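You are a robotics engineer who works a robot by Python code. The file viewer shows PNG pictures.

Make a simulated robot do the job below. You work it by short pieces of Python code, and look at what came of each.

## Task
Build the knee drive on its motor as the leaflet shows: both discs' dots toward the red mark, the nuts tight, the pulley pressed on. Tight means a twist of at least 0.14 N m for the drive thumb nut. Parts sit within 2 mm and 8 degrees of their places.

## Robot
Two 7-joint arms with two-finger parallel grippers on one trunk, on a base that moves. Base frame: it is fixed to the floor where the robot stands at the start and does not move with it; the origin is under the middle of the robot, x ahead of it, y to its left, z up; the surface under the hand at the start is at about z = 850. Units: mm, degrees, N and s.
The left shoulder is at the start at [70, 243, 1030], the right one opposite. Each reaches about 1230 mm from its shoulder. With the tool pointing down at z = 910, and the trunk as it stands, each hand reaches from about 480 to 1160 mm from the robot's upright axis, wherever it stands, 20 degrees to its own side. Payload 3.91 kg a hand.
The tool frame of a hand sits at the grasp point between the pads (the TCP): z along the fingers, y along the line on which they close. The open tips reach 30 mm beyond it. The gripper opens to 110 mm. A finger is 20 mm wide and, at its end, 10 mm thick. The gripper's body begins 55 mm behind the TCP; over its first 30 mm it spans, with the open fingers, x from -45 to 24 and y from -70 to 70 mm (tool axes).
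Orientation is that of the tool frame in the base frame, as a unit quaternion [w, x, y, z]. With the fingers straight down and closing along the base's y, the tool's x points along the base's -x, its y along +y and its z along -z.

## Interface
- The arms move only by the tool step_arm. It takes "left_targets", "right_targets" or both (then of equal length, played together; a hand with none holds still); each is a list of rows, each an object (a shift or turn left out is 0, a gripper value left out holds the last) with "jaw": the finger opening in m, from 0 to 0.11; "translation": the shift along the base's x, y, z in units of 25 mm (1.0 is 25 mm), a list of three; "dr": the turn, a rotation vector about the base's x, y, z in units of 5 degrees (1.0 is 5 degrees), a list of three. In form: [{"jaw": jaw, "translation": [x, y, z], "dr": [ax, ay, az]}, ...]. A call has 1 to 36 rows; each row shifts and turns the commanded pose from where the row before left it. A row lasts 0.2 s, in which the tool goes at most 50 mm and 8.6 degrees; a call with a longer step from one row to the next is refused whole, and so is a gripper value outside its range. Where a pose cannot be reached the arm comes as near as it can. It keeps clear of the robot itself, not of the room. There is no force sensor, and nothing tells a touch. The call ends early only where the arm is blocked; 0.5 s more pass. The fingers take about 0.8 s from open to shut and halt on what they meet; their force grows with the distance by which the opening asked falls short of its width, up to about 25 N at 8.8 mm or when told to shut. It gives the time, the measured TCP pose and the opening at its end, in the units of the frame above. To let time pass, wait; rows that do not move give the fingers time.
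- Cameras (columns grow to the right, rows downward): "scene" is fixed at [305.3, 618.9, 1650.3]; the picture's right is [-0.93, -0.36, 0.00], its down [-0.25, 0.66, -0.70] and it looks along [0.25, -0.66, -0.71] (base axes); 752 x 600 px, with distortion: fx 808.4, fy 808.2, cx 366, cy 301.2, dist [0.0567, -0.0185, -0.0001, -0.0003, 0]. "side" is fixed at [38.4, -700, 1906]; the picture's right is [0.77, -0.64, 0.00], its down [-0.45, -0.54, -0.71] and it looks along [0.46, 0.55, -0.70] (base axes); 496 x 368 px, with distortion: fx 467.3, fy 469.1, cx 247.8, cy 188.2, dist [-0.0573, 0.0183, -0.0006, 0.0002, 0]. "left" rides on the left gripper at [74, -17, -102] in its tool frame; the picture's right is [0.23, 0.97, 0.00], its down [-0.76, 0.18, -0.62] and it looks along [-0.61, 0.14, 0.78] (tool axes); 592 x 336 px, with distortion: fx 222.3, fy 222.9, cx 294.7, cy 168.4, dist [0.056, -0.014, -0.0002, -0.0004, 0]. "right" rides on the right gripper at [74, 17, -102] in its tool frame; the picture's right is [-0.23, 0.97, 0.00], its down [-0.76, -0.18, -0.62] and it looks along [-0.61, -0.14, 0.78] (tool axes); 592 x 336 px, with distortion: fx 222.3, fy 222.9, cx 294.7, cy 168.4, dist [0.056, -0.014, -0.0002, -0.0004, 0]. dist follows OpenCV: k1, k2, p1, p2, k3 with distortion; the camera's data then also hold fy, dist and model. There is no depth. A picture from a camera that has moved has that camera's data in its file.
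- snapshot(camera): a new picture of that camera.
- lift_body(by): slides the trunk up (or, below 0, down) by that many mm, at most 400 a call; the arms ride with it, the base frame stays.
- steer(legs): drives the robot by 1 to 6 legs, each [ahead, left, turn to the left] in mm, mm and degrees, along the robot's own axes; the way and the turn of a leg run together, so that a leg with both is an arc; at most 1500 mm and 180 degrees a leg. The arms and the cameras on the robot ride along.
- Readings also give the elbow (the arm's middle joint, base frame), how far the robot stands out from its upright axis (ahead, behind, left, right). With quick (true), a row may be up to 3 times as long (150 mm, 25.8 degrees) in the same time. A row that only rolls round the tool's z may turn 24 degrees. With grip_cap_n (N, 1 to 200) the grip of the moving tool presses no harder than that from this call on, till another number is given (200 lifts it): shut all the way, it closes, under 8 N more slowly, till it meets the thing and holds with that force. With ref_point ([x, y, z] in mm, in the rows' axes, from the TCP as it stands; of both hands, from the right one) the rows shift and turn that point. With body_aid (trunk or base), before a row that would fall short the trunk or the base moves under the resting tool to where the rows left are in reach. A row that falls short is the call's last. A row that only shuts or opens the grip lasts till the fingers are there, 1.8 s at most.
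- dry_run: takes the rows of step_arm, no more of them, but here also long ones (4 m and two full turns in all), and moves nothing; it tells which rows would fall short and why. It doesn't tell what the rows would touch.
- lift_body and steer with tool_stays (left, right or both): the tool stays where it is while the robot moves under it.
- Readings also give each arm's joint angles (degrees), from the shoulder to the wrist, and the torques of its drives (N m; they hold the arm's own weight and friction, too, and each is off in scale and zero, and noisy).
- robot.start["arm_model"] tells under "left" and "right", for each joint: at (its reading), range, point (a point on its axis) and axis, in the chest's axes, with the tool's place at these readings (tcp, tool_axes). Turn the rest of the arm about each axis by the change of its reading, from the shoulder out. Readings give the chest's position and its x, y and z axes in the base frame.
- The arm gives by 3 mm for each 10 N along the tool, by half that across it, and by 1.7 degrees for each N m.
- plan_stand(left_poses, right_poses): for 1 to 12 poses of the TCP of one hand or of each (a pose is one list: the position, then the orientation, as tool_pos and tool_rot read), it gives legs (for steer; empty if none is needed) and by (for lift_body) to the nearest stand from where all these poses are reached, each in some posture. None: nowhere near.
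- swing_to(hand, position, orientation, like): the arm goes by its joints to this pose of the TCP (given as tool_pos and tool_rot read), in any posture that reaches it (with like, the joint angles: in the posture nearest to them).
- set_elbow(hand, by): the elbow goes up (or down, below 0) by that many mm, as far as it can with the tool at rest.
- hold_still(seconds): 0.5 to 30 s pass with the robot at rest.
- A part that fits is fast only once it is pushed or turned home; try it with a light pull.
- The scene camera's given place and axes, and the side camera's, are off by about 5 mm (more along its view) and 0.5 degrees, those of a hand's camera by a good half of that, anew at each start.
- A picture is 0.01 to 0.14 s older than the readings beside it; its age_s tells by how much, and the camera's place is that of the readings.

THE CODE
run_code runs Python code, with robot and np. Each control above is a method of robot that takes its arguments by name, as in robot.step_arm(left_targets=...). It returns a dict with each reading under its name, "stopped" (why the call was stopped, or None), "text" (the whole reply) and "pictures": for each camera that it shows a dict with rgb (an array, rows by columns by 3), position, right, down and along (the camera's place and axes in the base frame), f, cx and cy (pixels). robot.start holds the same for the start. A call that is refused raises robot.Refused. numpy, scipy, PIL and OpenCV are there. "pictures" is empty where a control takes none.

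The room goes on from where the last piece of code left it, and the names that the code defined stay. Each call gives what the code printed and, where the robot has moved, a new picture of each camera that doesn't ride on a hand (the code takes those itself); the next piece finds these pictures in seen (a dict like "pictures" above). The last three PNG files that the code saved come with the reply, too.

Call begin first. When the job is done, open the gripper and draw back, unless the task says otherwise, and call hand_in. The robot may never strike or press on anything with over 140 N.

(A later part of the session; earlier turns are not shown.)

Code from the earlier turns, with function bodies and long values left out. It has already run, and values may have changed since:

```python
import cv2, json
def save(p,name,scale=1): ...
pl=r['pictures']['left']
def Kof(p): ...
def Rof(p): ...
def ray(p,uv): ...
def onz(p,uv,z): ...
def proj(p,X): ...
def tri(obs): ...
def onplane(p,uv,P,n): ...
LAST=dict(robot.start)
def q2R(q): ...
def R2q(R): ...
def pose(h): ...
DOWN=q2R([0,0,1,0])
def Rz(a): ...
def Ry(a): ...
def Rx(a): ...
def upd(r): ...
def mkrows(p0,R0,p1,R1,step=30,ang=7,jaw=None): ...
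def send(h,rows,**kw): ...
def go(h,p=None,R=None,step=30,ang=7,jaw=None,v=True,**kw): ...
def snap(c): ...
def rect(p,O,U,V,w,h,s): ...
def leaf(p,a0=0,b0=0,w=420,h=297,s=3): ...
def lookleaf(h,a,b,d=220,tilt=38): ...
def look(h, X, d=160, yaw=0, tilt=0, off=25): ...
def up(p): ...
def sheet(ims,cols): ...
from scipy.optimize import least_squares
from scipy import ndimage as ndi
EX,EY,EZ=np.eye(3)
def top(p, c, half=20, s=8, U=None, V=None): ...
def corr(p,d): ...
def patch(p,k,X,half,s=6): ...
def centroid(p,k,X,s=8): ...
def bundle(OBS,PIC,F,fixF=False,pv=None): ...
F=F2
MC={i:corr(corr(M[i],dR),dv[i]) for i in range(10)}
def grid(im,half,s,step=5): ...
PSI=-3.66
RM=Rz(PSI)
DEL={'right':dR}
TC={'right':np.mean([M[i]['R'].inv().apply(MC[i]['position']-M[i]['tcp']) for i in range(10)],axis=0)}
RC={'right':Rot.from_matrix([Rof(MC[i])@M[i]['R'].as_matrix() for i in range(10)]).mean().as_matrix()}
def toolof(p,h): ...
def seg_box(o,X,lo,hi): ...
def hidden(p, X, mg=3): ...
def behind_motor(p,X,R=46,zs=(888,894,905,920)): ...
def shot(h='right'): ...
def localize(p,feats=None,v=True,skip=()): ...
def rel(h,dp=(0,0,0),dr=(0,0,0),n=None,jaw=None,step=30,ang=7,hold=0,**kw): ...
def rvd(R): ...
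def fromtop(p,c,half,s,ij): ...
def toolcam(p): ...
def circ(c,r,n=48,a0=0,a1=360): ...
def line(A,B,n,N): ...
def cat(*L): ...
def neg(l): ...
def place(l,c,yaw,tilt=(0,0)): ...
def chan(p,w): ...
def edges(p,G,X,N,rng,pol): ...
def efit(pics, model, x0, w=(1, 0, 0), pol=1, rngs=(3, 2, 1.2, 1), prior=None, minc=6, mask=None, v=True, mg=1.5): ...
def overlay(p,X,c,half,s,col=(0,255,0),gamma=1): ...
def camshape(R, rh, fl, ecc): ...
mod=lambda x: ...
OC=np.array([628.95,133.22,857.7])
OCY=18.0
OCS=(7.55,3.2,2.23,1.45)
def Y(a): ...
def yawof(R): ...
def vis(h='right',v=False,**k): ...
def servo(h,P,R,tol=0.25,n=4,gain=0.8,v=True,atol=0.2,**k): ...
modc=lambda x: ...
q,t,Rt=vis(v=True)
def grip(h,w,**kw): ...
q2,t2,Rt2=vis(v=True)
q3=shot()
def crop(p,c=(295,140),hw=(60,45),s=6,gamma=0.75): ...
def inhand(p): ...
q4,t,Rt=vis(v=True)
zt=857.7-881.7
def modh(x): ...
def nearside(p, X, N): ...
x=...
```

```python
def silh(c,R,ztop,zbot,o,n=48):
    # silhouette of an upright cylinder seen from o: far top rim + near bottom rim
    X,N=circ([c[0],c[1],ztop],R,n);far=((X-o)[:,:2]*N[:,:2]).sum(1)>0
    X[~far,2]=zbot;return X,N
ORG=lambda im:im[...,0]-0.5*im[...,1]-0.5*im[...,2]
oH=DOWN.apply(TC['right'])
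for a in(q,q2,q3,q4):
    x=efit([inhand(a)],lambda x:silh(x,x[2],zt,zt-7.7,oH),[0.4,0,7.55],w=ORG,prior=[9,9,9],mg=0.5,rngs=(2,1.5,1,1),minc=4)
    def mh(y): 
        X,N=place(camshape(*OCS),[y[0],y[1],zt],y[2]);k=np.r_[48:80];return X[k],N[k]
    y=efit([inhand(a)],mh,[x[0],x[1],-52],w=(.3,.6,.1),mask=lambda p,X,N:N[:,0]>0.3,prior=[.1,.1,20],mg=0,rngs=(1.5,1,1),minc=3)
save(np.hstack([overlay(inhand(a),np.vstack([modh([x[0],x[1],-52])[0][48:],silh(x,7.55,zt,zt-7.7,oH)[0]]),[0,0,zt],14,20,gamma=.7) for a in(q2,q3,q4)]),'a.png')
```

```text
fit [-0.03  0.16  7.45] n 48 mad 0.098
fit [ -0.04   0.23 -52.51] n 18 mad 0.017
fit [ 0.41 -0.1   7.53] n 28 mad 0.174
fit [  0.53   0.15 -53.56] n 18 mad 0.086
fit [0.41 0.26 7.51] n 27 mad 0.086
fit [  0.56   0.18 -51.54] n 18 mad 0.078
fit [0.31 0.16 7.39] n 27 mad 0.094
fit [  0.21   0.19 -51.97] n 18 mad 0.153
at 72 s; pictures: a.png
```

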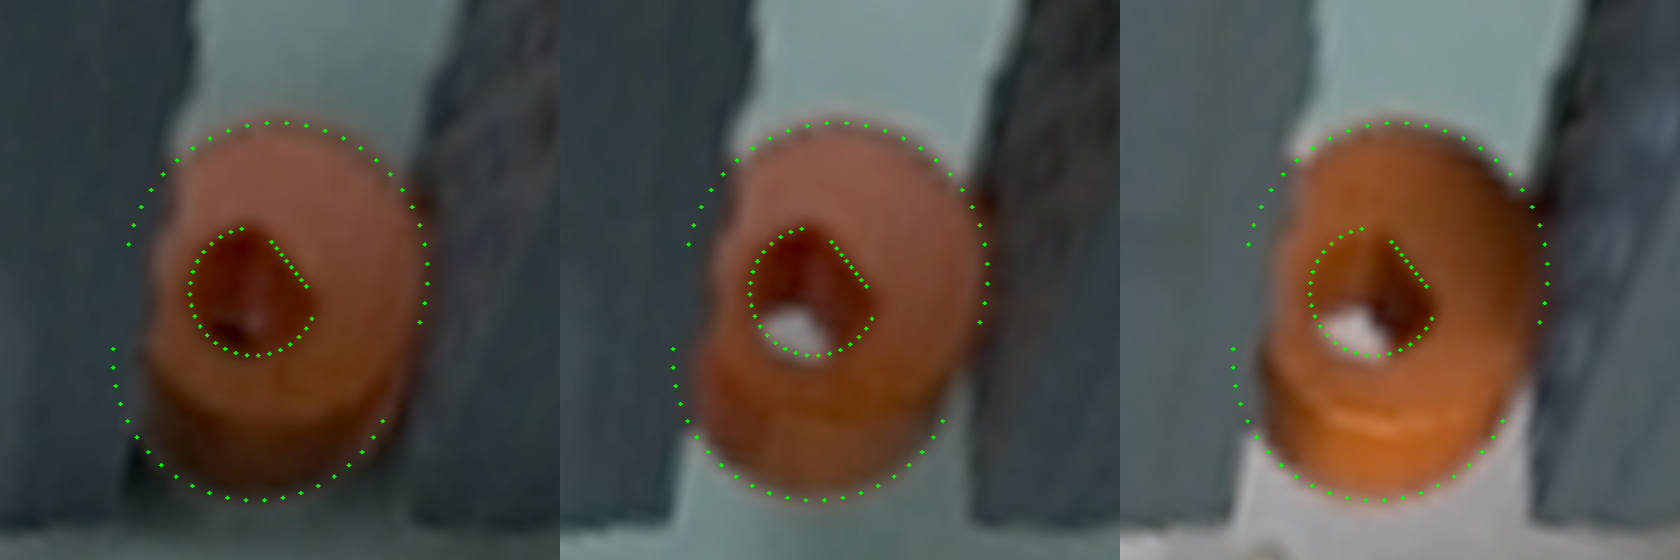

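```python
C0=np.array([596.1,4.3,893.6])
def tgt(part_xy,part_yaw,hand_xy,hand_yaw,z):
    yw=part_yaw-hand_yaw; d=Rz(yw).apply([hand_xy[0],hand_xy[1],0])
    return np.array([part_xy[0]-d[0],part_xy[1]-d[1],z]),Y(yw)
def descend(P,R,zs,h='right',watch=None,lag=1.3,gain=0.6,keep=None,corr_xy=True,**k):
    # lowers through the heights zs, trims x,y by vision, stops when the hand lags in z
    q,t,Rt=vis(h,**k);zc=t[2];pics=[q]
    for z in zs:
        d=(P-t)*gain*corr_xy;d[:2]=np.clip(d[:2],-.5,.5);d[2]=z-zc;zc=z
        rel(h,d,step=4)
        q,t,Rt=vis(h,**k);pics.append(q)
        ex=watch(q) if watch else ''
        print('z cmd %.1f lag %.2f'%(z,t[2]-z),'xy err',(t-P)[:2],'rot',rvd(Rt*R.inv()),'w',LAST[h+'_width'],ex)
        if t[2]-z>lag: print('LAGGING');break
    return pics
P,R=tgt(C0,PSI-90,(-0.49,1.32),-52.3,952)
servo('right',P,R)
wcam=lambda a:efit([inhand(a)],lambda x:silh(x,7.5,zt,zt-7.7,oH),[0.4,0.17],w=ORG,prior=[9,9],mg=0.5,rngs=(2,1.5,1),minc=4,v=False)
pics=descend(P,R,[950,948.5,947.3,946,944.5,943],watch=wcam)
save(sheet([crop(a,hw=(40,40)) for a in pics[-6:]],3),'a.png')
```

```text
servo 4 left over [ 0.2  -0.52 -0.31] [0.24 0.13 0.27]
z cmd 950.0 lag 0.67 xy err [-0.43 -0.28] rot [-0.24 -0.16 -0.29] w 14.4 [0.26 0.39]
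z cmd 948.5 lag 0.27 xy err [-0.08  0.17] rot [-0.24 -0.15 -0.28] w 14.4 [0.25 0.42]
z cmd 947.3 lag 0.40 xy err [0.25 0.18] rot [-0.24 -0.15 -0.29] w 14.4 [0.27 0.29]
z cmd 946.0 lag 1.05 xy err [0.1 0.2] rot [-0.26 -0.19 -0.27] w 14.4 [0.25 0.33]
z cmd 944.5 lag 2.36 xy err [-0.1  -0.16] rot [-0.16 -0.16 -0.26] w 14.4 [0.25 0.37]
LAGGING
at 76 s; pictures: scene, side, a.png
```

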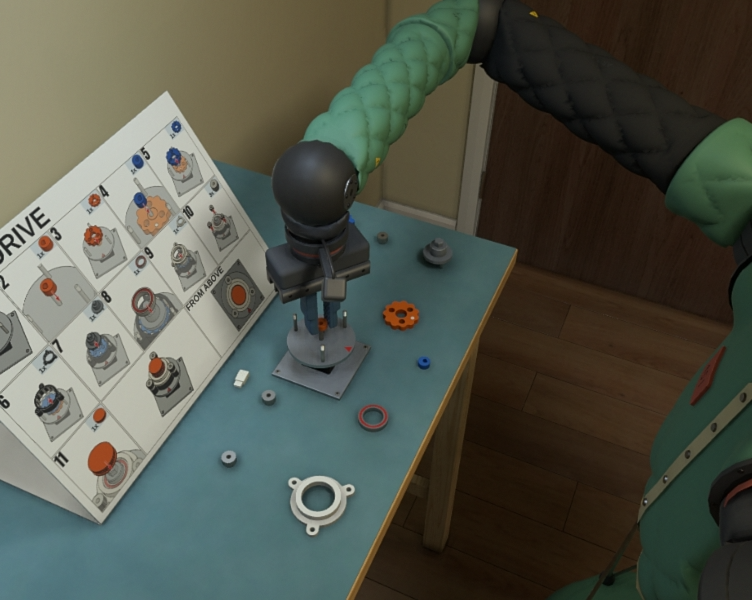

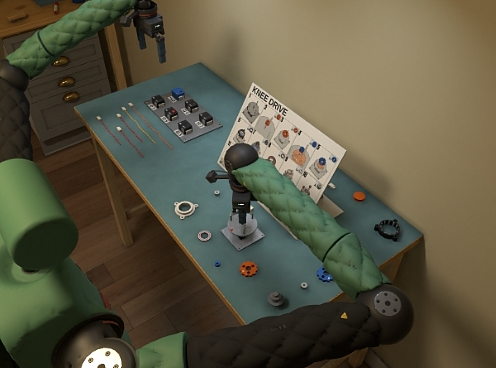

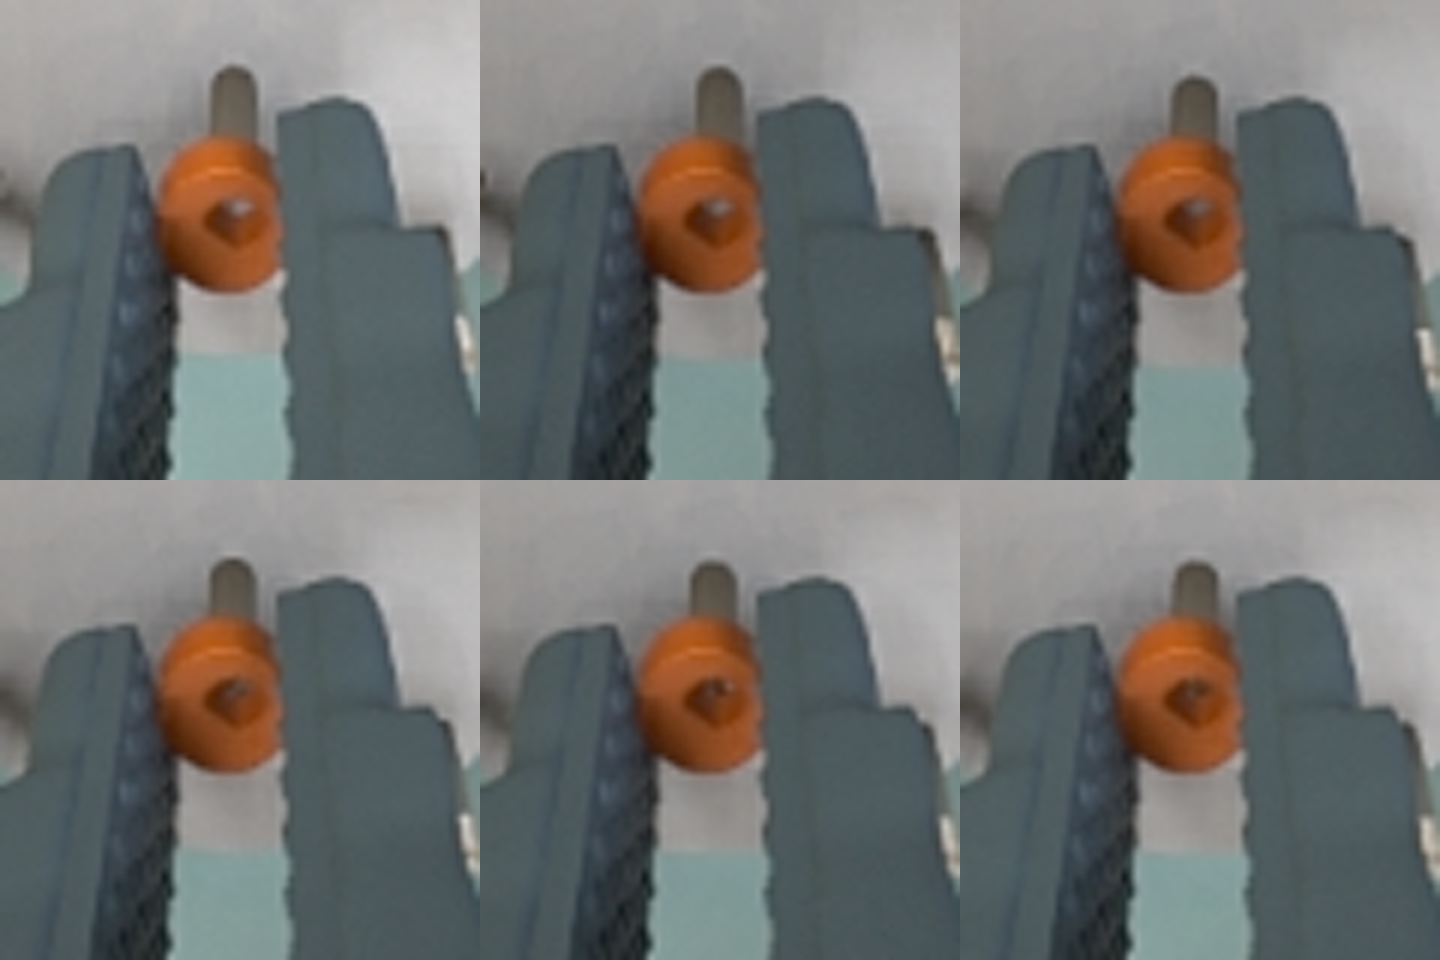

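```python
rel('right',(0,0,4))
def sides(c,r,z0,z1,o,n=14):
    d=(np.array(c[:2])-o[:2]);d/=np.linalg.norm(d);N=np.array([-d[1],d[0],0])
    return cat(*[line([c[0]+s*r*N[0],c[1]+s*r*N[1],z0],[c[0]+s*r*N[0],c[1]+s*r*N[1],z1],n,s*N) for s in(1,-1)])
def widths(p,c,z0,z1,r=2.8):
    # signed distances of the two side edges of a post from the axis at c
    o=np.array(p['position']);d=(np.array(c[:2])-o[:2]);d/=np.linalg.norm(d);N=np.array([-d[1],d[0],0])
    im=rect(p,np.array([c[0],c[1],z1])-7*N,N,-EZ,14,z1-z0,20).astype(float).mean(2).mean(0)
    g=ndi.gaussian_filter1d(im,3,order=1);s=(np.arange(len(im))+.5)/20-7
    a=s[np.argmin(np.where(s<0,g,9))];b=s[np.argmax(np.where(s>0,g,-9))]
    return round(np.degrees(np.arctan2(N[1],N[0]))),round(a,2),round(b,2)
for k,p in list(MC.items())+[('q4',q4),('p0',pics[0]),('p5',pics[-1])]:
    o=p['position'];el=np.degrees(np.arctan2(np.hypot(*(o-C0)[:2]),o[2]-C0[2]))
    if el>15:print(k,round(el),widths(p,C0,896,903))
SX=[C0+RM.apply([35.6*np.cos(a),35.6*np.sin(a),0]) for a in np.radians([0,120,240])]
for s in SX: print(s,[widths(MC[k],s,897,908) for k in (0,4,8)])
a=pics[-1];ia=inhand(a);t,Rt=toolof(a,'right')
Xs,_=place(camshape(7.5,2.8,1.9,0),[C0[0],C0[1],915.2],PSI-90);Xs=(Rt*DOWN.inv()).inv().apply(Xs[48:]-t)
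Xh=place(camshape(*OCS),[0.4,.17,zt-7.7],-52.3)[0][48:]
save(np.hstack([overlay(inhand(pics[2]),Xh,[0,0,zt-7.7],10,35,gamma=.7),overlay(ia,Xs,[0,0,zt-7.7],10,35,gamma=.7)]),'a.png')
```

```text
0 28 (67, np.float64(-2.62), np.float64(2.82))
3 23 (150, np.float64(-2.97), np.float64(3.12))
4 42 (80, np.float64(-2.22), np.float64(2.72))
7 22 (-62, np.float64(-2.88), np.float64(2.82))
8 37 (-12, np.float64(-2.88), np.float64(2.93))
q4 23 (36, np.float64(-3.02), np.float64(2.82))
p0 25 (35, np.float64(-3.08), np.float64(2.88))
p5 26 (35, np.float64(-3.08), np.float64(2.72))
[631.63   2.03 893.6 ] [(72, np.float64(-2.33), np.float64(2.12)), (82, np.float64(-2.42), np.float64(2.22)), (5, np.float64(-2.28), np.float64(2.28))]
[580.3  36.2 893.6] [(86, np.float64(-2.33), np.float64(2.22)), (94, np.float64(-2.33), np.float64(2.22)), (-24, np.float64(-2.22), np.float64(2.32))]
[576.37 -25.33 893.6 ] [(46, np.float64(-2.42), np.float64(2.18)), (66, np.float64(-2.58), np.float64(2.12)), (-17, np.float64(-2.17), np.float64(2.18))]
at 77 s; pictures: scene, side, a.png
```

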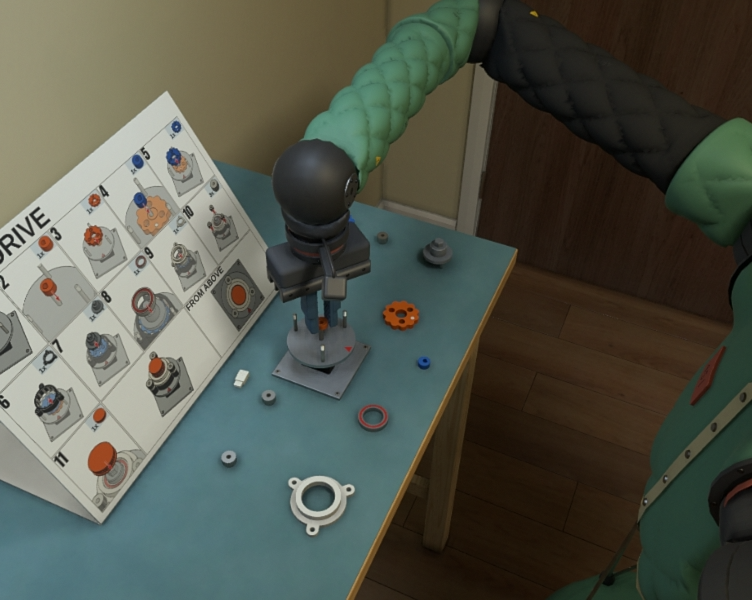

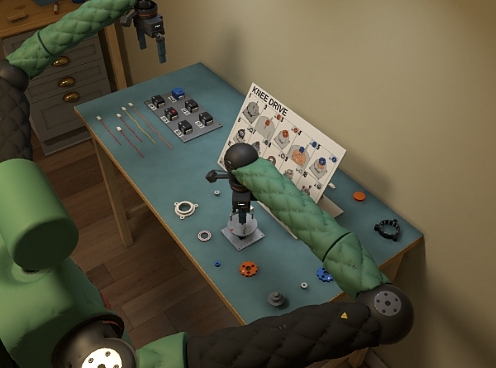

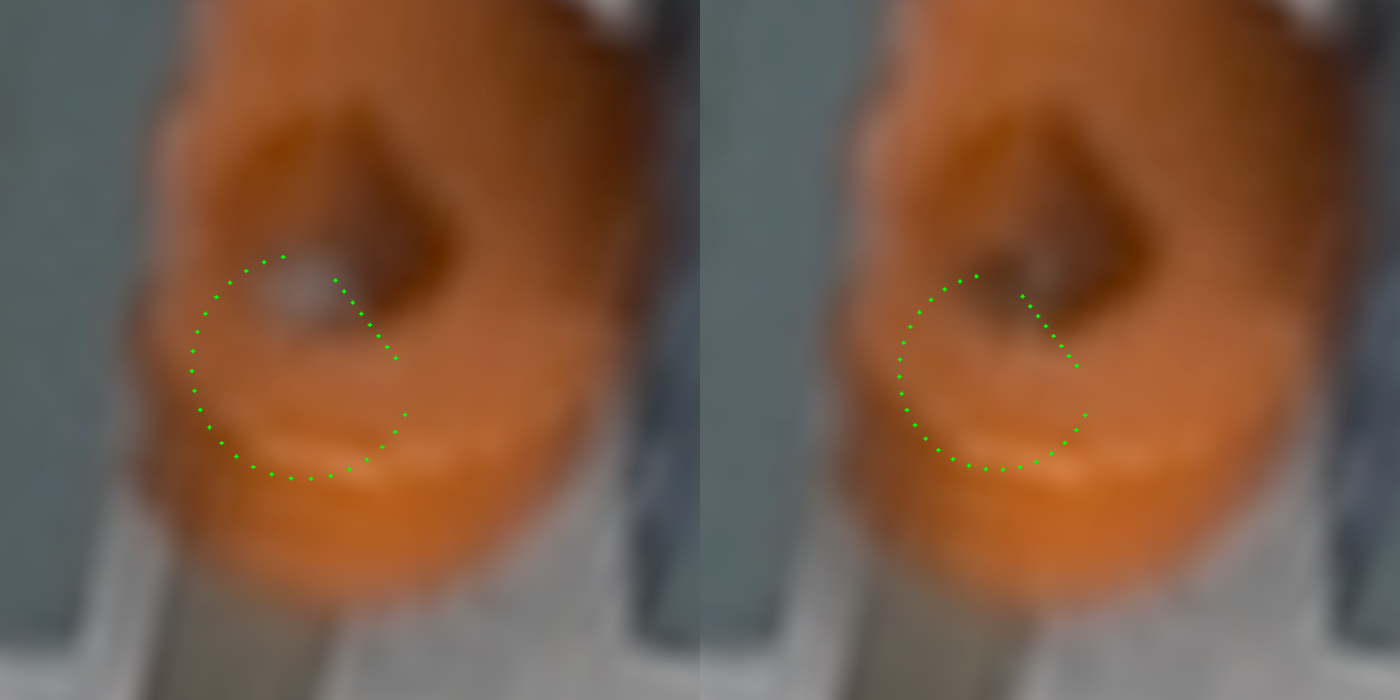

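```python
RC['left']=Rof(pl)@DOWN.as_matrix();TC['left']=np.array([74,-17,-102.]);DEL['left']=np.zeros(6)
def obs_pose(X,az,el,d,pitch,side,h='left'):
    # camera sits at azimuth az / elevation el / distance d from X; tool pitched 'pitch' below level, heading = view heading + side
    C=np.array(X)+d*np.array([np.cos(np.radians(az))*np.cos(np.radians(el)),np.sin(np.radians(az))*np.cos(np.radians(el)),np.sin(np.radians(el))])
    R=Rz(az+180+side)*Ry(-(90-pitch))*DOWN
    t=C-R.apply(TC[h]);cam=dict(pl);cam['position']=C;cam['right'],cam['down'],cam['along']=RC[h]@R.as_matrix().T
    return t,R,C,proj(cam,X)
for az,side in[(115,40),(125,40),(100,-40),(110,-35),(90,-35)]:
    t,R,C,uv=obs_pose([596,4,912],az,14,230,45,side)
    cs=np.array([t+R.apply([a,b,c]) for a in(-45,24) for b in(-70,70) for c in(-55,-85)])
    print(az,side,'tcp',t,'cam',C,'uv',uv,'min r',np.hypot(*(cs-C0)[:,:2].T).min().round())
    print(robot.dry_run(left_targets=mkrows(*pose('left'),t,R,45,8))['text'])
```

```text
115 40 tcp [621.66 169.07 947.84] cam [501.69 206.26 967.64] uv [55.87 72.97] min r 105.0
every row is in reach
125 40 tcp [592.61 171.02 947.84] cam [468.   186.81 967.64] uv [55.87 72.97] min r 105.0
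every row is in reach
100 -40 tcp [509.74 107.5  947.84] cam [557.25 223.78 967.64] uv [435.3  154.29] min r 78.0
every row is in reach
110 -35 tcp [503.88  89.1  947.84] cam [519.67 213.71 967.64] uv [409.39 153.29] min r 77.0
every row is in reach
90 -35 tcp [538.54 115.47 947.84] cam [596.   227.17 967.64] uv [409.39 153.29] min r 77.0
every row is in reach
at 77 s; pictures: scene, side
```

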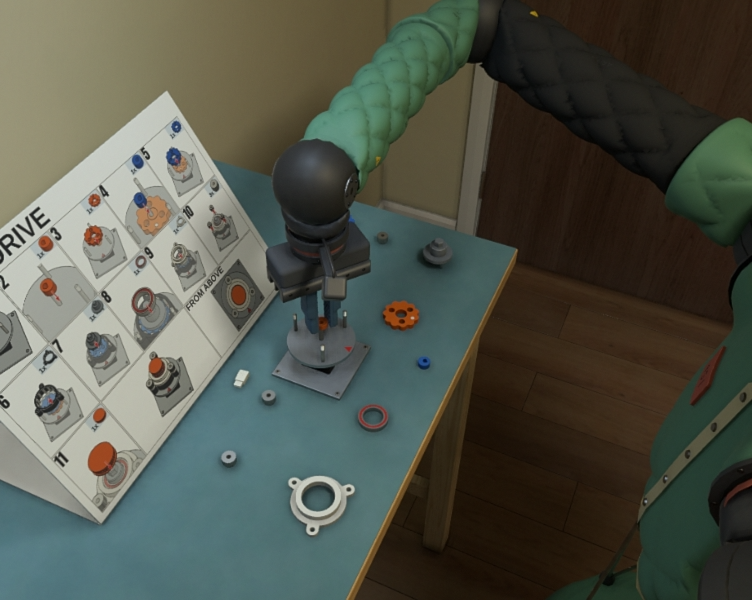

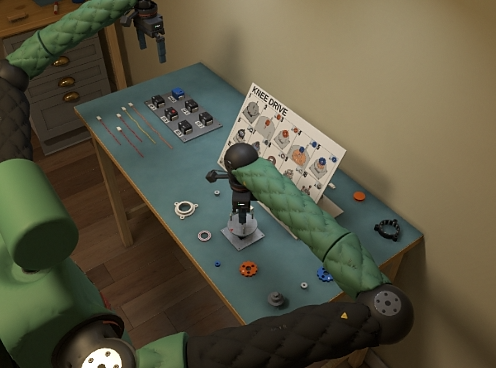

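```python
tL,RL,C,uv=obs_pose([596,4,912],110,14,245,45,41);print(tL,C,uv)
go('left',[590,380,1130],RL,jaw=0)
go('left',[590,260,1050],RL)
L0=shot('left')
go('left',tL+[0,30,30],RL,step=15)
go('left',tL,RL,step=10)
print(LAST['left_joint angles'],LAST['left_elbow'])
L1=shot('left');save(up(L1),'a.png',2.5);save(up(L0),'b.png',2)
```

```text
[631.78 181.92 951.47] [514.69 227.39 971.27] [47.05 69.77]
left at [ 590.5  378.9 1130.2] err [ 0.5 -1.1  0.2] rot err [ 0.09 -0.21  0.22] w 0.3
left at [ 588.   260.6 1050.8] err [-2.   0.6  0.8] rot err [-0.14 -0.15 -0.12] w 0.3
left at [633.8 211.  980.1] err [ 2.02 -0.92 -1.37] rot err [-0.08 -0.17  0.03] w 0.3
left at [632.1 183.5 952.7] err [0.32 1.58 1.23] rot err [ 0.43  0.19 -0.07] w 0.3
[110.2, 64.0, -102.9, 138.5, 63.5, -57.4, 55.8] [326.3, 710.3, 1112.2]
at 84 s; pictures: scene, side, a.png, b.png
```

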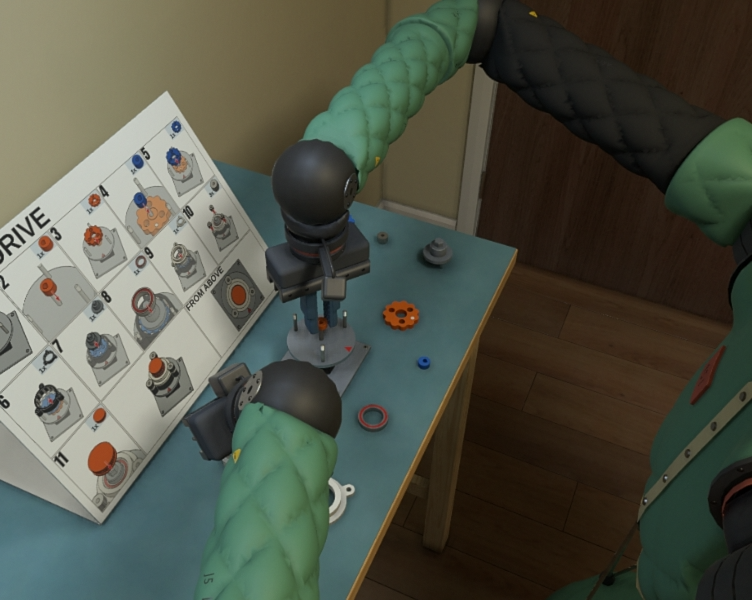

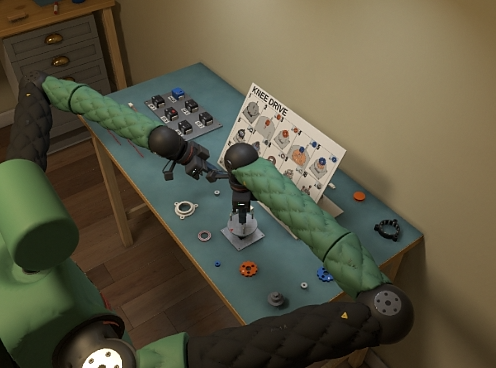

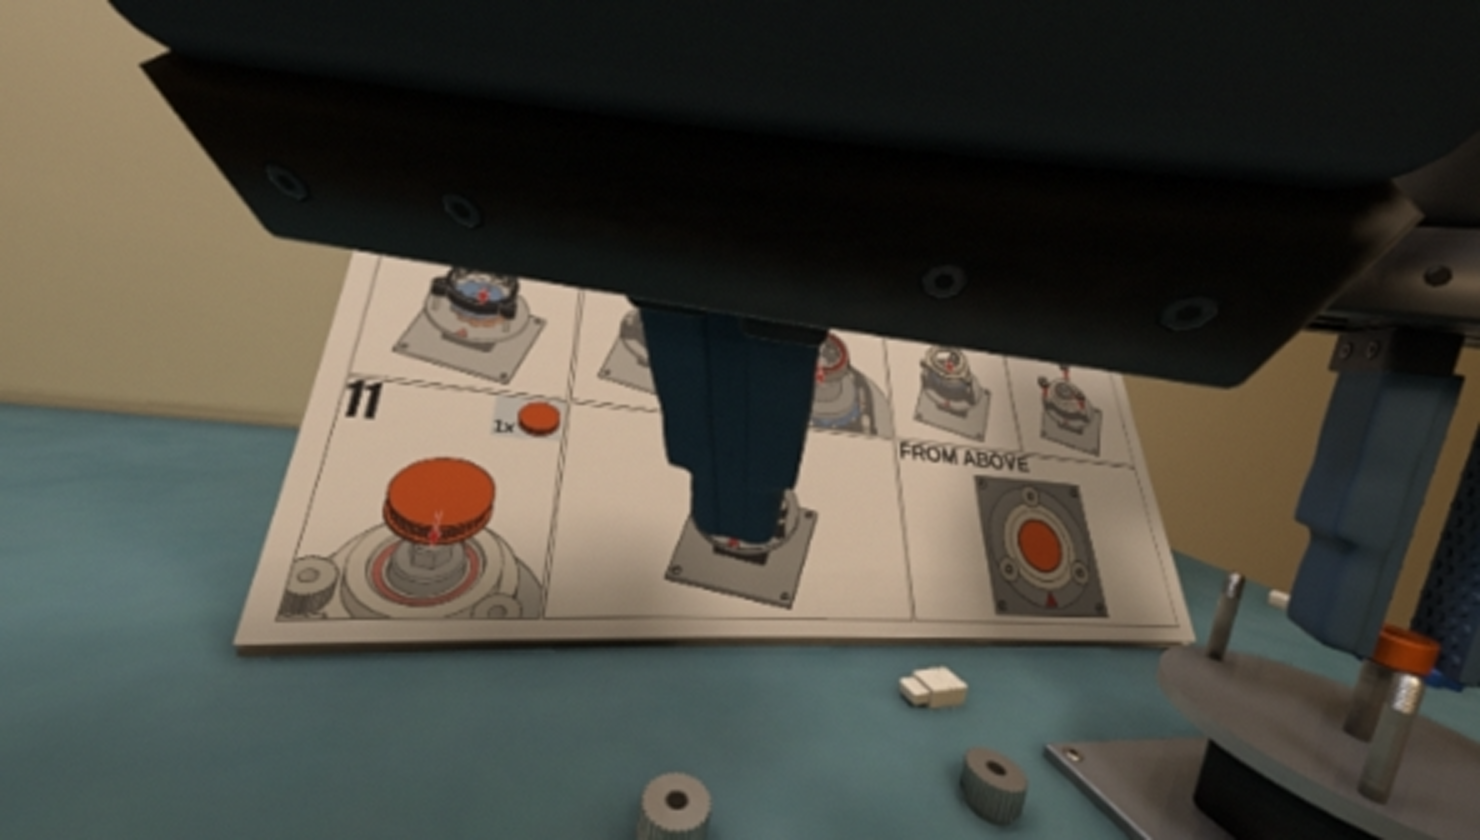

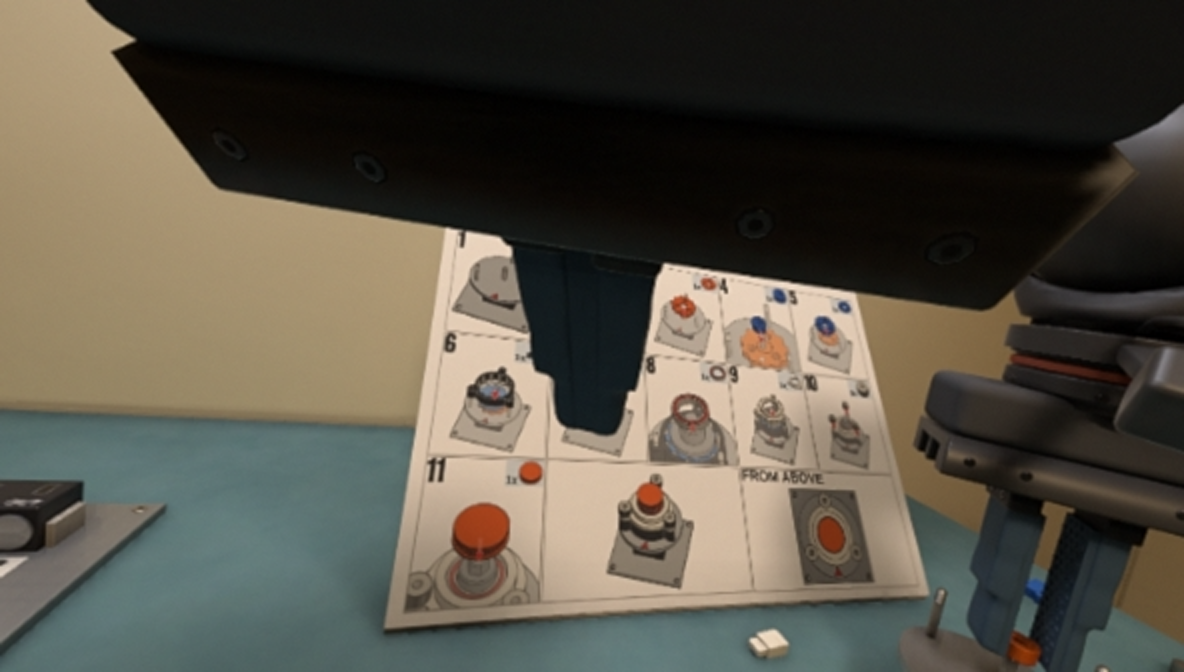

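```python
def sideview(p,c,hw=20,hh=20,s=20,gamma=0.7,g=True,step=2):
    o=np.array(p['position']);d=(np.array(c[:2])-o[:2]);d/=np.linalg.norm(d);U=np.array([d[1],-d[0],0])
    im=rect(p,np.array(c,float)-hw*U+hh*EZ,U,-EZ,2*hw,2*hh,s);im=(255*(im/255.)**gamma).astype('u1')
    return im,U
def sideover(p,X,c,hw=20,hh=20,s=20,gamma=0.7,col=(0,255,0),im=None):
    im0,U=sideview(p,c,hw,hh,s,gamma);im=im0 if im is None else im
    n=np.cross(U,EZ);o=np.array(p['position']);X=np.atleast_2d(X)
    Q=o+(X-o)*(((np.array(c)-o)@n)/((X-o)@n))[:,None]-np.array(c)
    for q in Q: cv2.circle(im,(int((q@U+hw)*s*16-8),int((hh-q[2])*s*16-8)),20,col,-1,cv2.LINE_AA,4)
    return im
tL,RL,C,uv=obs_pose([596,4,912],130,12,245,47,36);print(tL,C,uv)
go('left',tL,RL,step=10)
L1=shot('left');save(up(L1),'a.png',2.5)
save(sideview(L1,[596.1,4.3,912],45,25,16)[0],'b.png')
```

```text
[566.08 174.15 938.81] [441.96 187.58 962.94] [ 84.3  104.51]
left at [586.1 176.8 943.1] err [20.02  2.65  4.29] rot err [-0.48 -0.35 -4.36] w 0.3
at 86 s; pictures: scene, side, a.png, b.png
```

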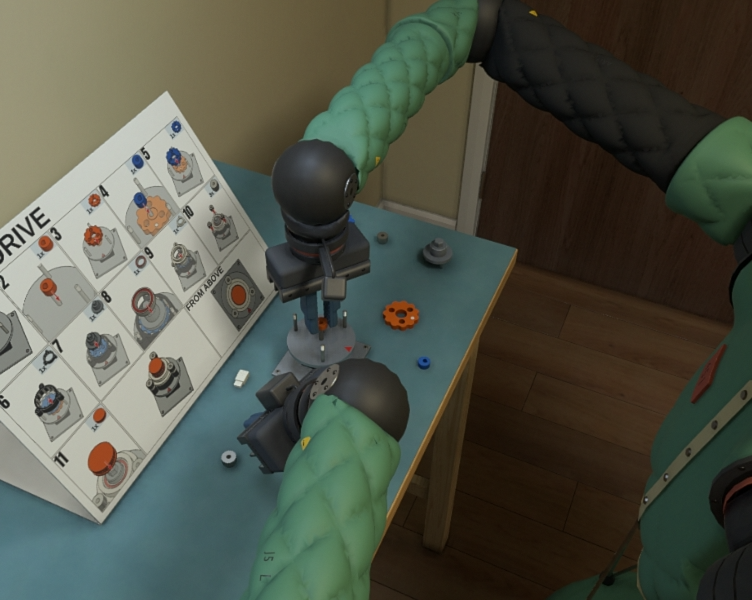

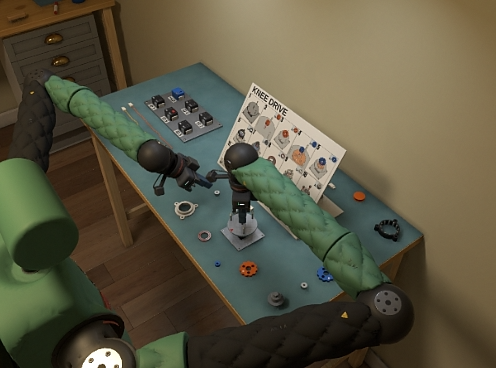

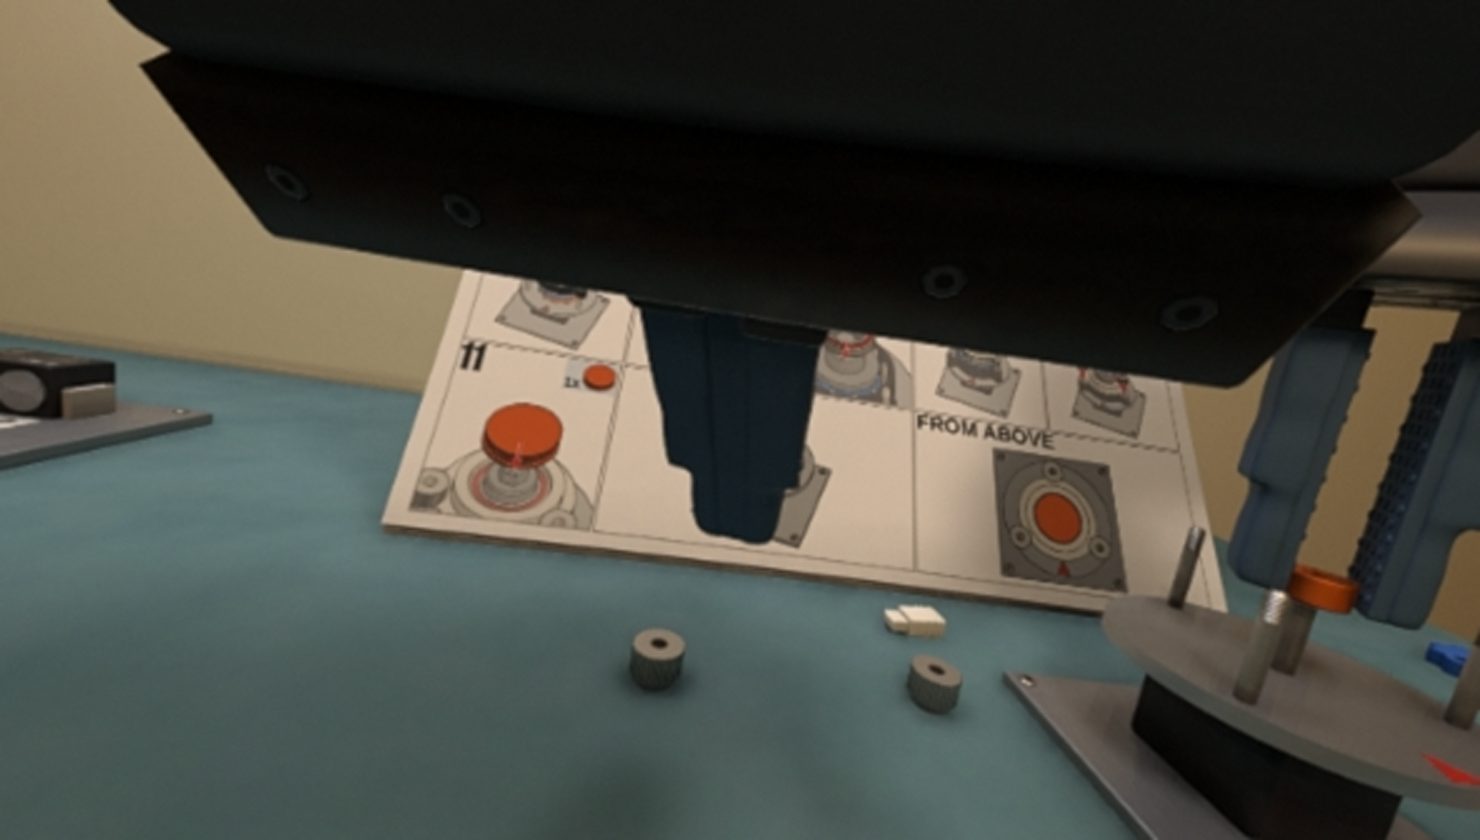

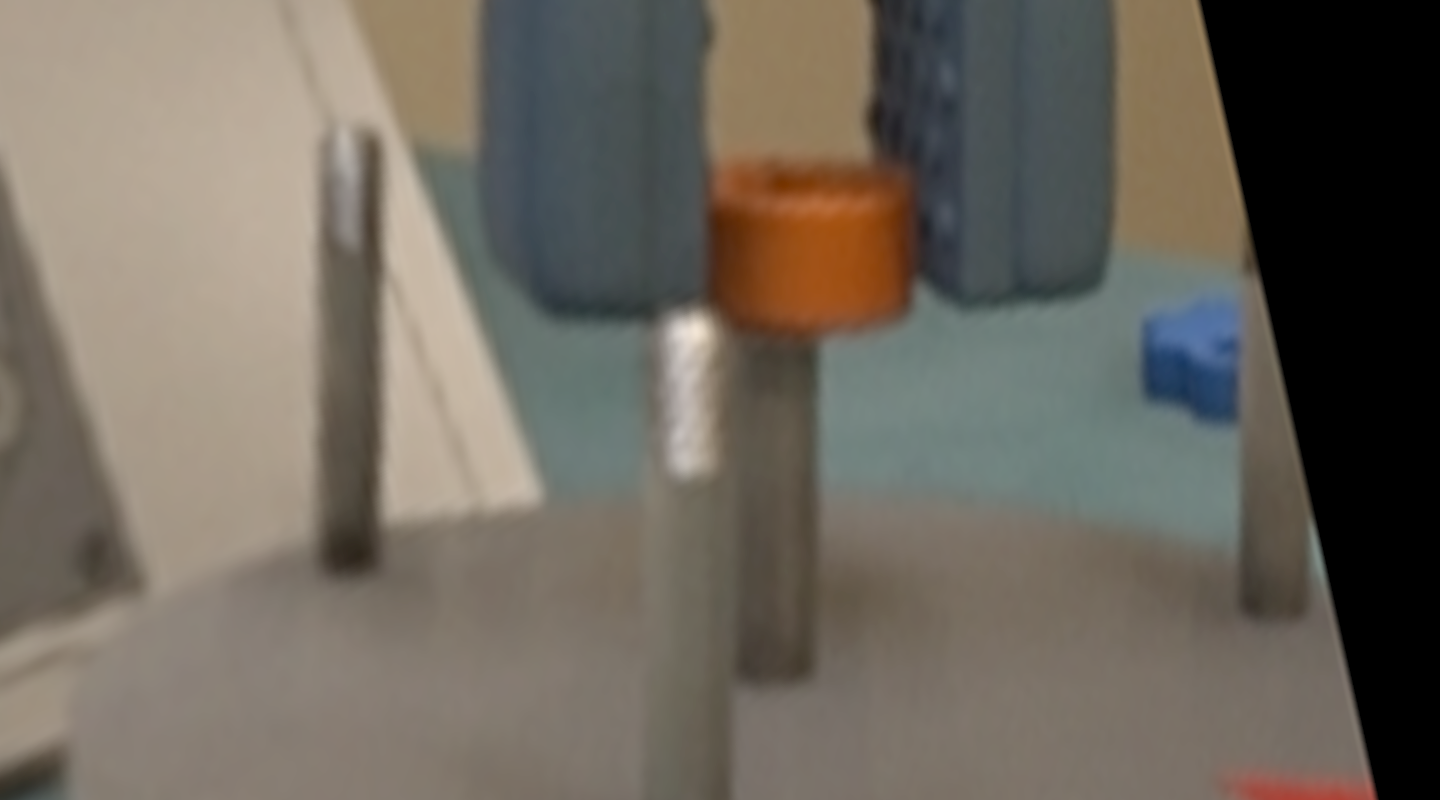

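```python
print(LAST['left_joint angles'])
def unup(x,y,s): return (591.5-x/s-0.0+0.0,335.5-y/s)
def pnp(p,pts,sig=(3,0.5)):
    Xs=np.array([a for a,b in pts]);uv=np.array([b for a,b in pts])
    s=least_squares(lambda d:np.r_[(proj(corr(p,d),Xs)-uv).ravel()/0.4,d[:3]/sig[0],d[3:]/sig[1]],np.zeros(6),loss='soft_l1')
    print('pnp',s.x,s.fun[:-6]*.4);return s.x
d=pnp(L1,[(F['n2'],unup(935,668,2.5)),(F['n3'],unup(659,643,2.5)),(F['sBL'],unup(1026,680,2.5)),(F['lf'],unup(1057,517,2.5)),(SX[0]+[0,0,29.6],unup(1197,528,2.5)),(SX[1]+[0,0,29.6],unup(1274,593,2.5))])
def camfit(p,X,N,pts=(),rngs=(2,1.5,1),w=(.33,.34,.33),pol=0,sig=(1.5,.3),minc=3,v=True):
    G=chan(p,w);d=np.zeros(6)
    for rng in rngs:
        q=corr(p,d);m,n2,sc=edges(q,G,X,N,rng,pol);ok=(sc>minc)&~hidden(q,X,1)
        def res(d):
            q=corr(p,d);r=((proj(q,X)-m)*n2).sum(1)[ok]/0.4
            if len(pts): r=np.r_[r,np.concatenate([(proj(q,a)-b)/0.12 for a,b in pts])]
            return np.r_[r,d[:3]/sig[0],d[3:]/sig[1]]
        s=least_squares(res,d,loss='cauchy',f_scale=1.5);d=s.x
    if v:print('camfit',d,'n',ok.sum(),'mad',np.median(abs(s.fun[:ok.sum()]))*.4,'pts',s.fun[ok.sum():-6]*.12)
    return corr(p,d),d
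L1c=corr(L1,d);o=L1c['position']
def motoredges(o,z0=896,z1=912):
    az=np.degrees(np.arctan2(*(C0-o)[1::-1]))
    return cat(*[sides(s,2.25,z0,z1,o,8) for s in SX],circ(C0,42.7,40,az-100,az+100))
pts=[(F[k],centroid(L1c,k,F[k])) for k in('n2','n3','lf')]
X,N=motoredges(o)
L1c,d2=camfit(L1c,X,N,pts)
DEL['left']=d+d2
qr,t,Rt=vis(v=True);print(t)
x=efit([L1c],lambda x:silh(x,7.5,x[2],x[2]-x[3],L1c['position']),[596.1,3,t[2]-24,7.7],w=ORG,prior=[1,1,9,9],minc=4)
def fit2(pics,mk,x0,**k):
    # model depends on the view
    x=np.array(x0,float);x00=x.copy();w=k.get('w',ORG);Gs=[chan(p,w) for p in pics]
    for rng in k.get('rngs',(2,1.5,1,1)):
        D=[]
        for p,G in zip(pics,Gs):
            X,N=mk(x,p);m,n2,sc=edges(p,G,X,N,rng,k.get('pol',1));ok=(sc>k.get('minc',4))&~hidden(p,X,k.get('mg',.5));D.append((m,n2,ok,X))
        def res(x):
            r=np.concatenate([((proj(p,mk(x,p)[0])-m)*n2).sum(1)[ok] for p,(m,n2,ok,_) in zip(pics,D)])
            return np.r_[r,(x-x00)/np.array(k.get('prior',99))*.2]
        s=least_squares(res,x,loss='cauchy',f_scale=max(.2,rng/5));x=s.x
    print('fit2',x,[int(d[2].sum()) for d in D],'mad',round(float(np.median(abs(s.fun))),3));return x
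x=fit2([L1c,qr],lambda x,p:silh(x,7.5,x[2],x[2]-x[3],p['position']),[596.1,3,t[2]-24,7.7])
print('in hand',(Rt*DOWN.inv()).inv().apply(x[:3]-t))
save(sideover(L1c,np.vstack([X,silh(x,7.5,x[2],x[2]-x[3],L1c['position'])[0],circ([C0[0],C0[1],915.2],3)[0]]),[596.1,4.3,912],45,25,16),'a.png')
```

```text
[110.0, 62.1, -102.7, 144.7, 57.9, -68.1, 73.1]
pnp [-0.86  0.44  4.84  0.68  0.13 -0.06] [ 0.08 -0.46 -0.01  0.05 -0.12  0.8  -0.12 -0.18  0.29 -0.14 -0.1   0.13]
camfit [ 1.46 -1.    1.32 -0.18 -0.31 -0.08] n 59 mad 0.18791882031348434 pts [-0.05  0.02 -0.03 -0.02  0.09  0.  ]
loc d [-0.91 -0.53 -0.   -0.03 -0.07  0.  ] {'tri': 0.07, 'sFL': 0.13, 'sFR': 0.07, 'sBL': 0.07, 'odot': 0.03, 'n2': 0.06}
[595.43   2.82 948.13]
fit [596.05   2.94 923.69   7.38] n 34 mad 0.106
fit2 [595.99   2.53 923.56   7.29] [35, 28] mad 0.129
in hand [  0.49   0.19 -24.58]
at 86 s; pictures: a.png
```

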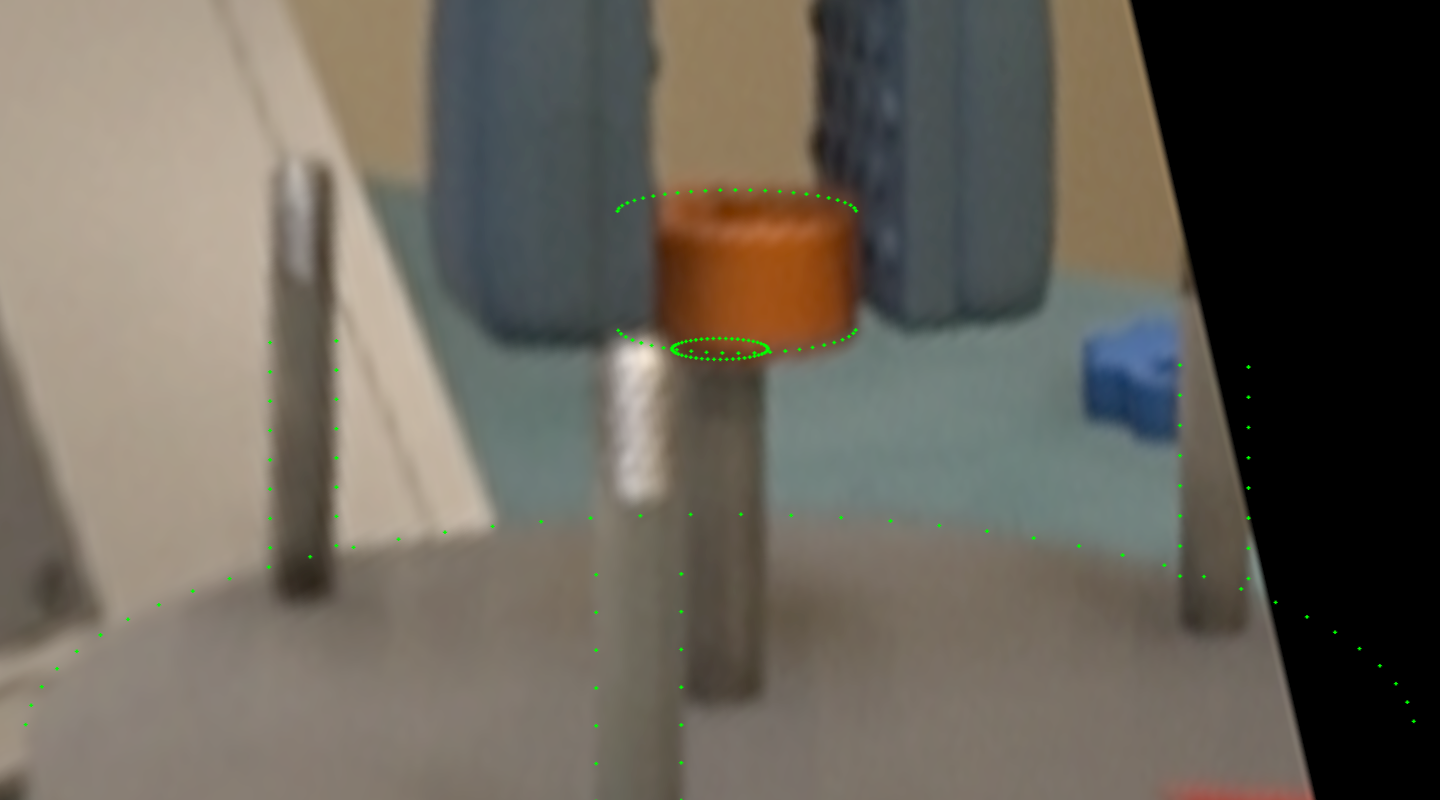

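```python
def wiggle(zdone,radii=(0.4,0.7,1.0),yawamp=2.0,h='right',per=8,chunk=4,watch=None,**k):
    # circles the commanded pose round where it is, stops once the hand has sunk below zdone
    cur=np.zeros(3);cy=0;i=0;pts=[]
    for r in radii:
        for j in range(per):
            a=2*np.pi*j/per;pts.append((np.array([r*np.cos(a),r*np.sin(a),0]),yawamp*np.sin(2*np.pi*len(pts)/5.3)))
    done=False
    for c in range(0,len(pts),chunk):
        rows=[]
        for p_,y_ in pts[c:c+chunk]:
            rows.append(dict(translation=list((p_-cur)/25),dr=[0,0,(y_-cy)/5]));cur=p_;cy=y_
        send(h,rows);q,t,Rt=vis(h,**k)
        print('off',cur[:2],round(cy,1),'at',t,'yaw %.1f'%yawof(Rt),watch(q) if watch else '')
        if t[2]<zdone:done=True;break
    rel(h,-cur,(0,0,-cy));q,t,Rt=vis(h,**k);print('done' if done else 'not in','at',t,'yaw %.1f'%yawof(Rt))
    return done,q,t,Rt
zt=-24.4
P,R=tgt(C0,PSI-90,(0.55-0.89,0.2+1.15),-52.3,950);print(P)
rel('right',(0,0,4));servo('right',P,R,n=2)
pics=descend(P,R,[948.5,947.2,945.2],watch=wcam)
done,q,t,Rt=wiggle(946.0,watch=wcam)
save(crop(q,hw=(40,40)),'a.png')
```

```text
[595.46   3.06 950.  ]
servo 2 left over [ 0.07  0.26 -0.05] [-0.14 -0.06 -0.23]
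z cmd 948.5 lag 0.15 xy err [0.32 0.04] rot [0.12 0.09 0.22] w 14.4 [0.48 0.18]
z cmd 947.2 lag 0.05 xy err [-0.37  0.05] rot [0.13 0.06 0.22] w 14.4 [0.48 0.23]
z cmd 945.2 lag 0.20 xy err [-0.03  0.22] rot [0.16 0.1  0.23] w 14.4 [0.52 0.22]
off [-0.28  0.28] -0.8 at [595.02   3.19 945.11] yaw -42.0 [0.47 0.25]
done at [595.63   3.1  944.87] yaw -41.3
at 91 s; pictures: scene, side, a.png
```

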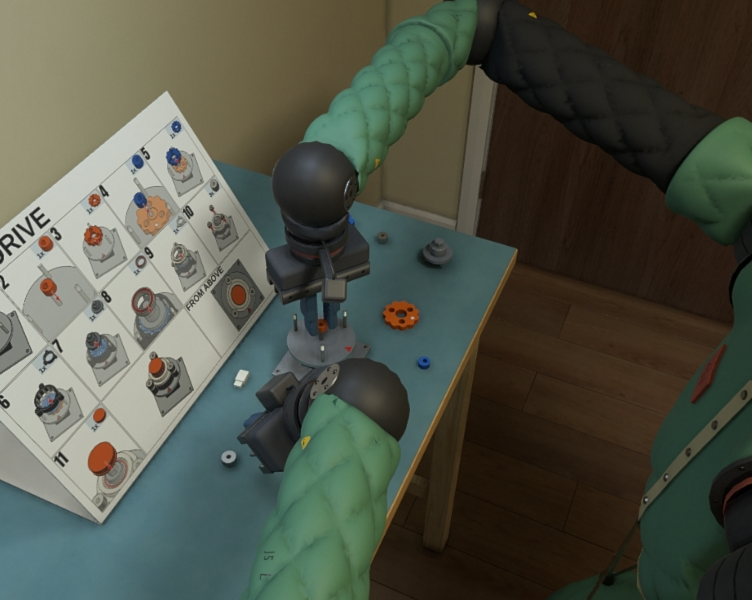

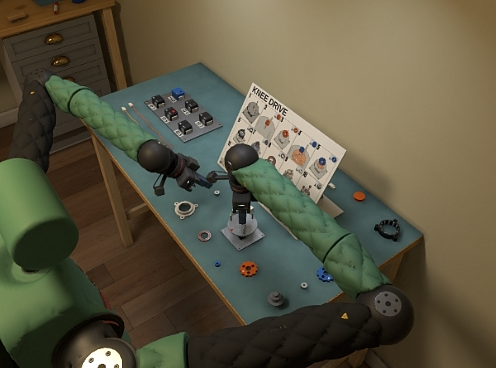

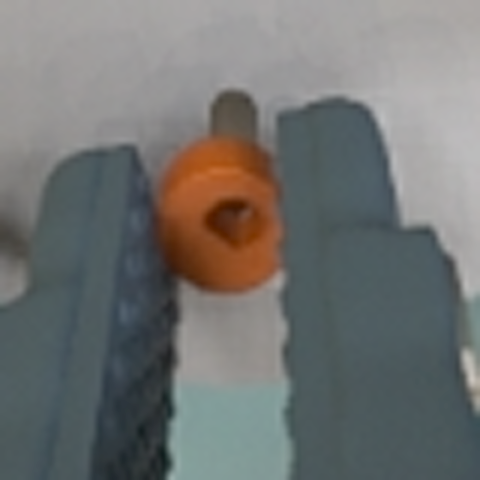

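```python
pics=descend(P,R,[943,940,937,934,931,928.5,926.5,925.2,924.2],watch=wcam,gain=0.3)
def lshot():
    p=shot('left');return p
a=lshot()
save(np.hstack([crop(pics[-1],hw=(40,40),s=8),sideview(a,[596.1,4.3,905],25,20,16)[0]]),'a.png')
```

```text
z cmd 943.0 lag 0.64 xy err [-0.16 -0.23] rot [ 0.11 -0.13  0.14] w 14.4 [0.53 0.21]
z cmd 940.0 lag 0.60 xy err [0.05 0.08] rot [-0.06 -0.11  0.11] w 14.4 [0.54 0.22]
z cmd 937.0 lag 0.95 xy err [ 0.  -0.1] rot [-0.03 -0.06  0.12] w 14.4 [0.55 0.09]
z cmd 934.0 lag 1.06 xy err [-0.1  -0.13] rot [ 0.01 -0.05  0.14] w 14.4 [0.54 0.13]
z cmd 931.0 lag 0.40 xy err [0.09 0.39] rot [-0.07 -0.12  0.13] w 14.4 [ 0.64 -0.  ]
z cmd 928.5 lag 0.73 xy err [-0.29 -0.11] rot [-0.01 -0.19  0.12] w 14.4 [0.64 0.13]
z cmd 926.5 lag 0.51 xy err [ 0.04 -0.09] rot [-0.03 -0.14  0.12] w 14.4 [0.64 0.08]
z cmd 925.2 lag 1.28 xy err [-0.43  0.1 ] rot [-0.05 -0.19  0.08] w 14.5 [0.6  0.13]
z cmd 924.2 lag 1.73 xy err [-0.4   0.07] rot [-0.04 -0.17  0.1 ] w 14.4 [0.61 0.22]
LAGGING
at 96 s; pictures: scene, side, a.png
```

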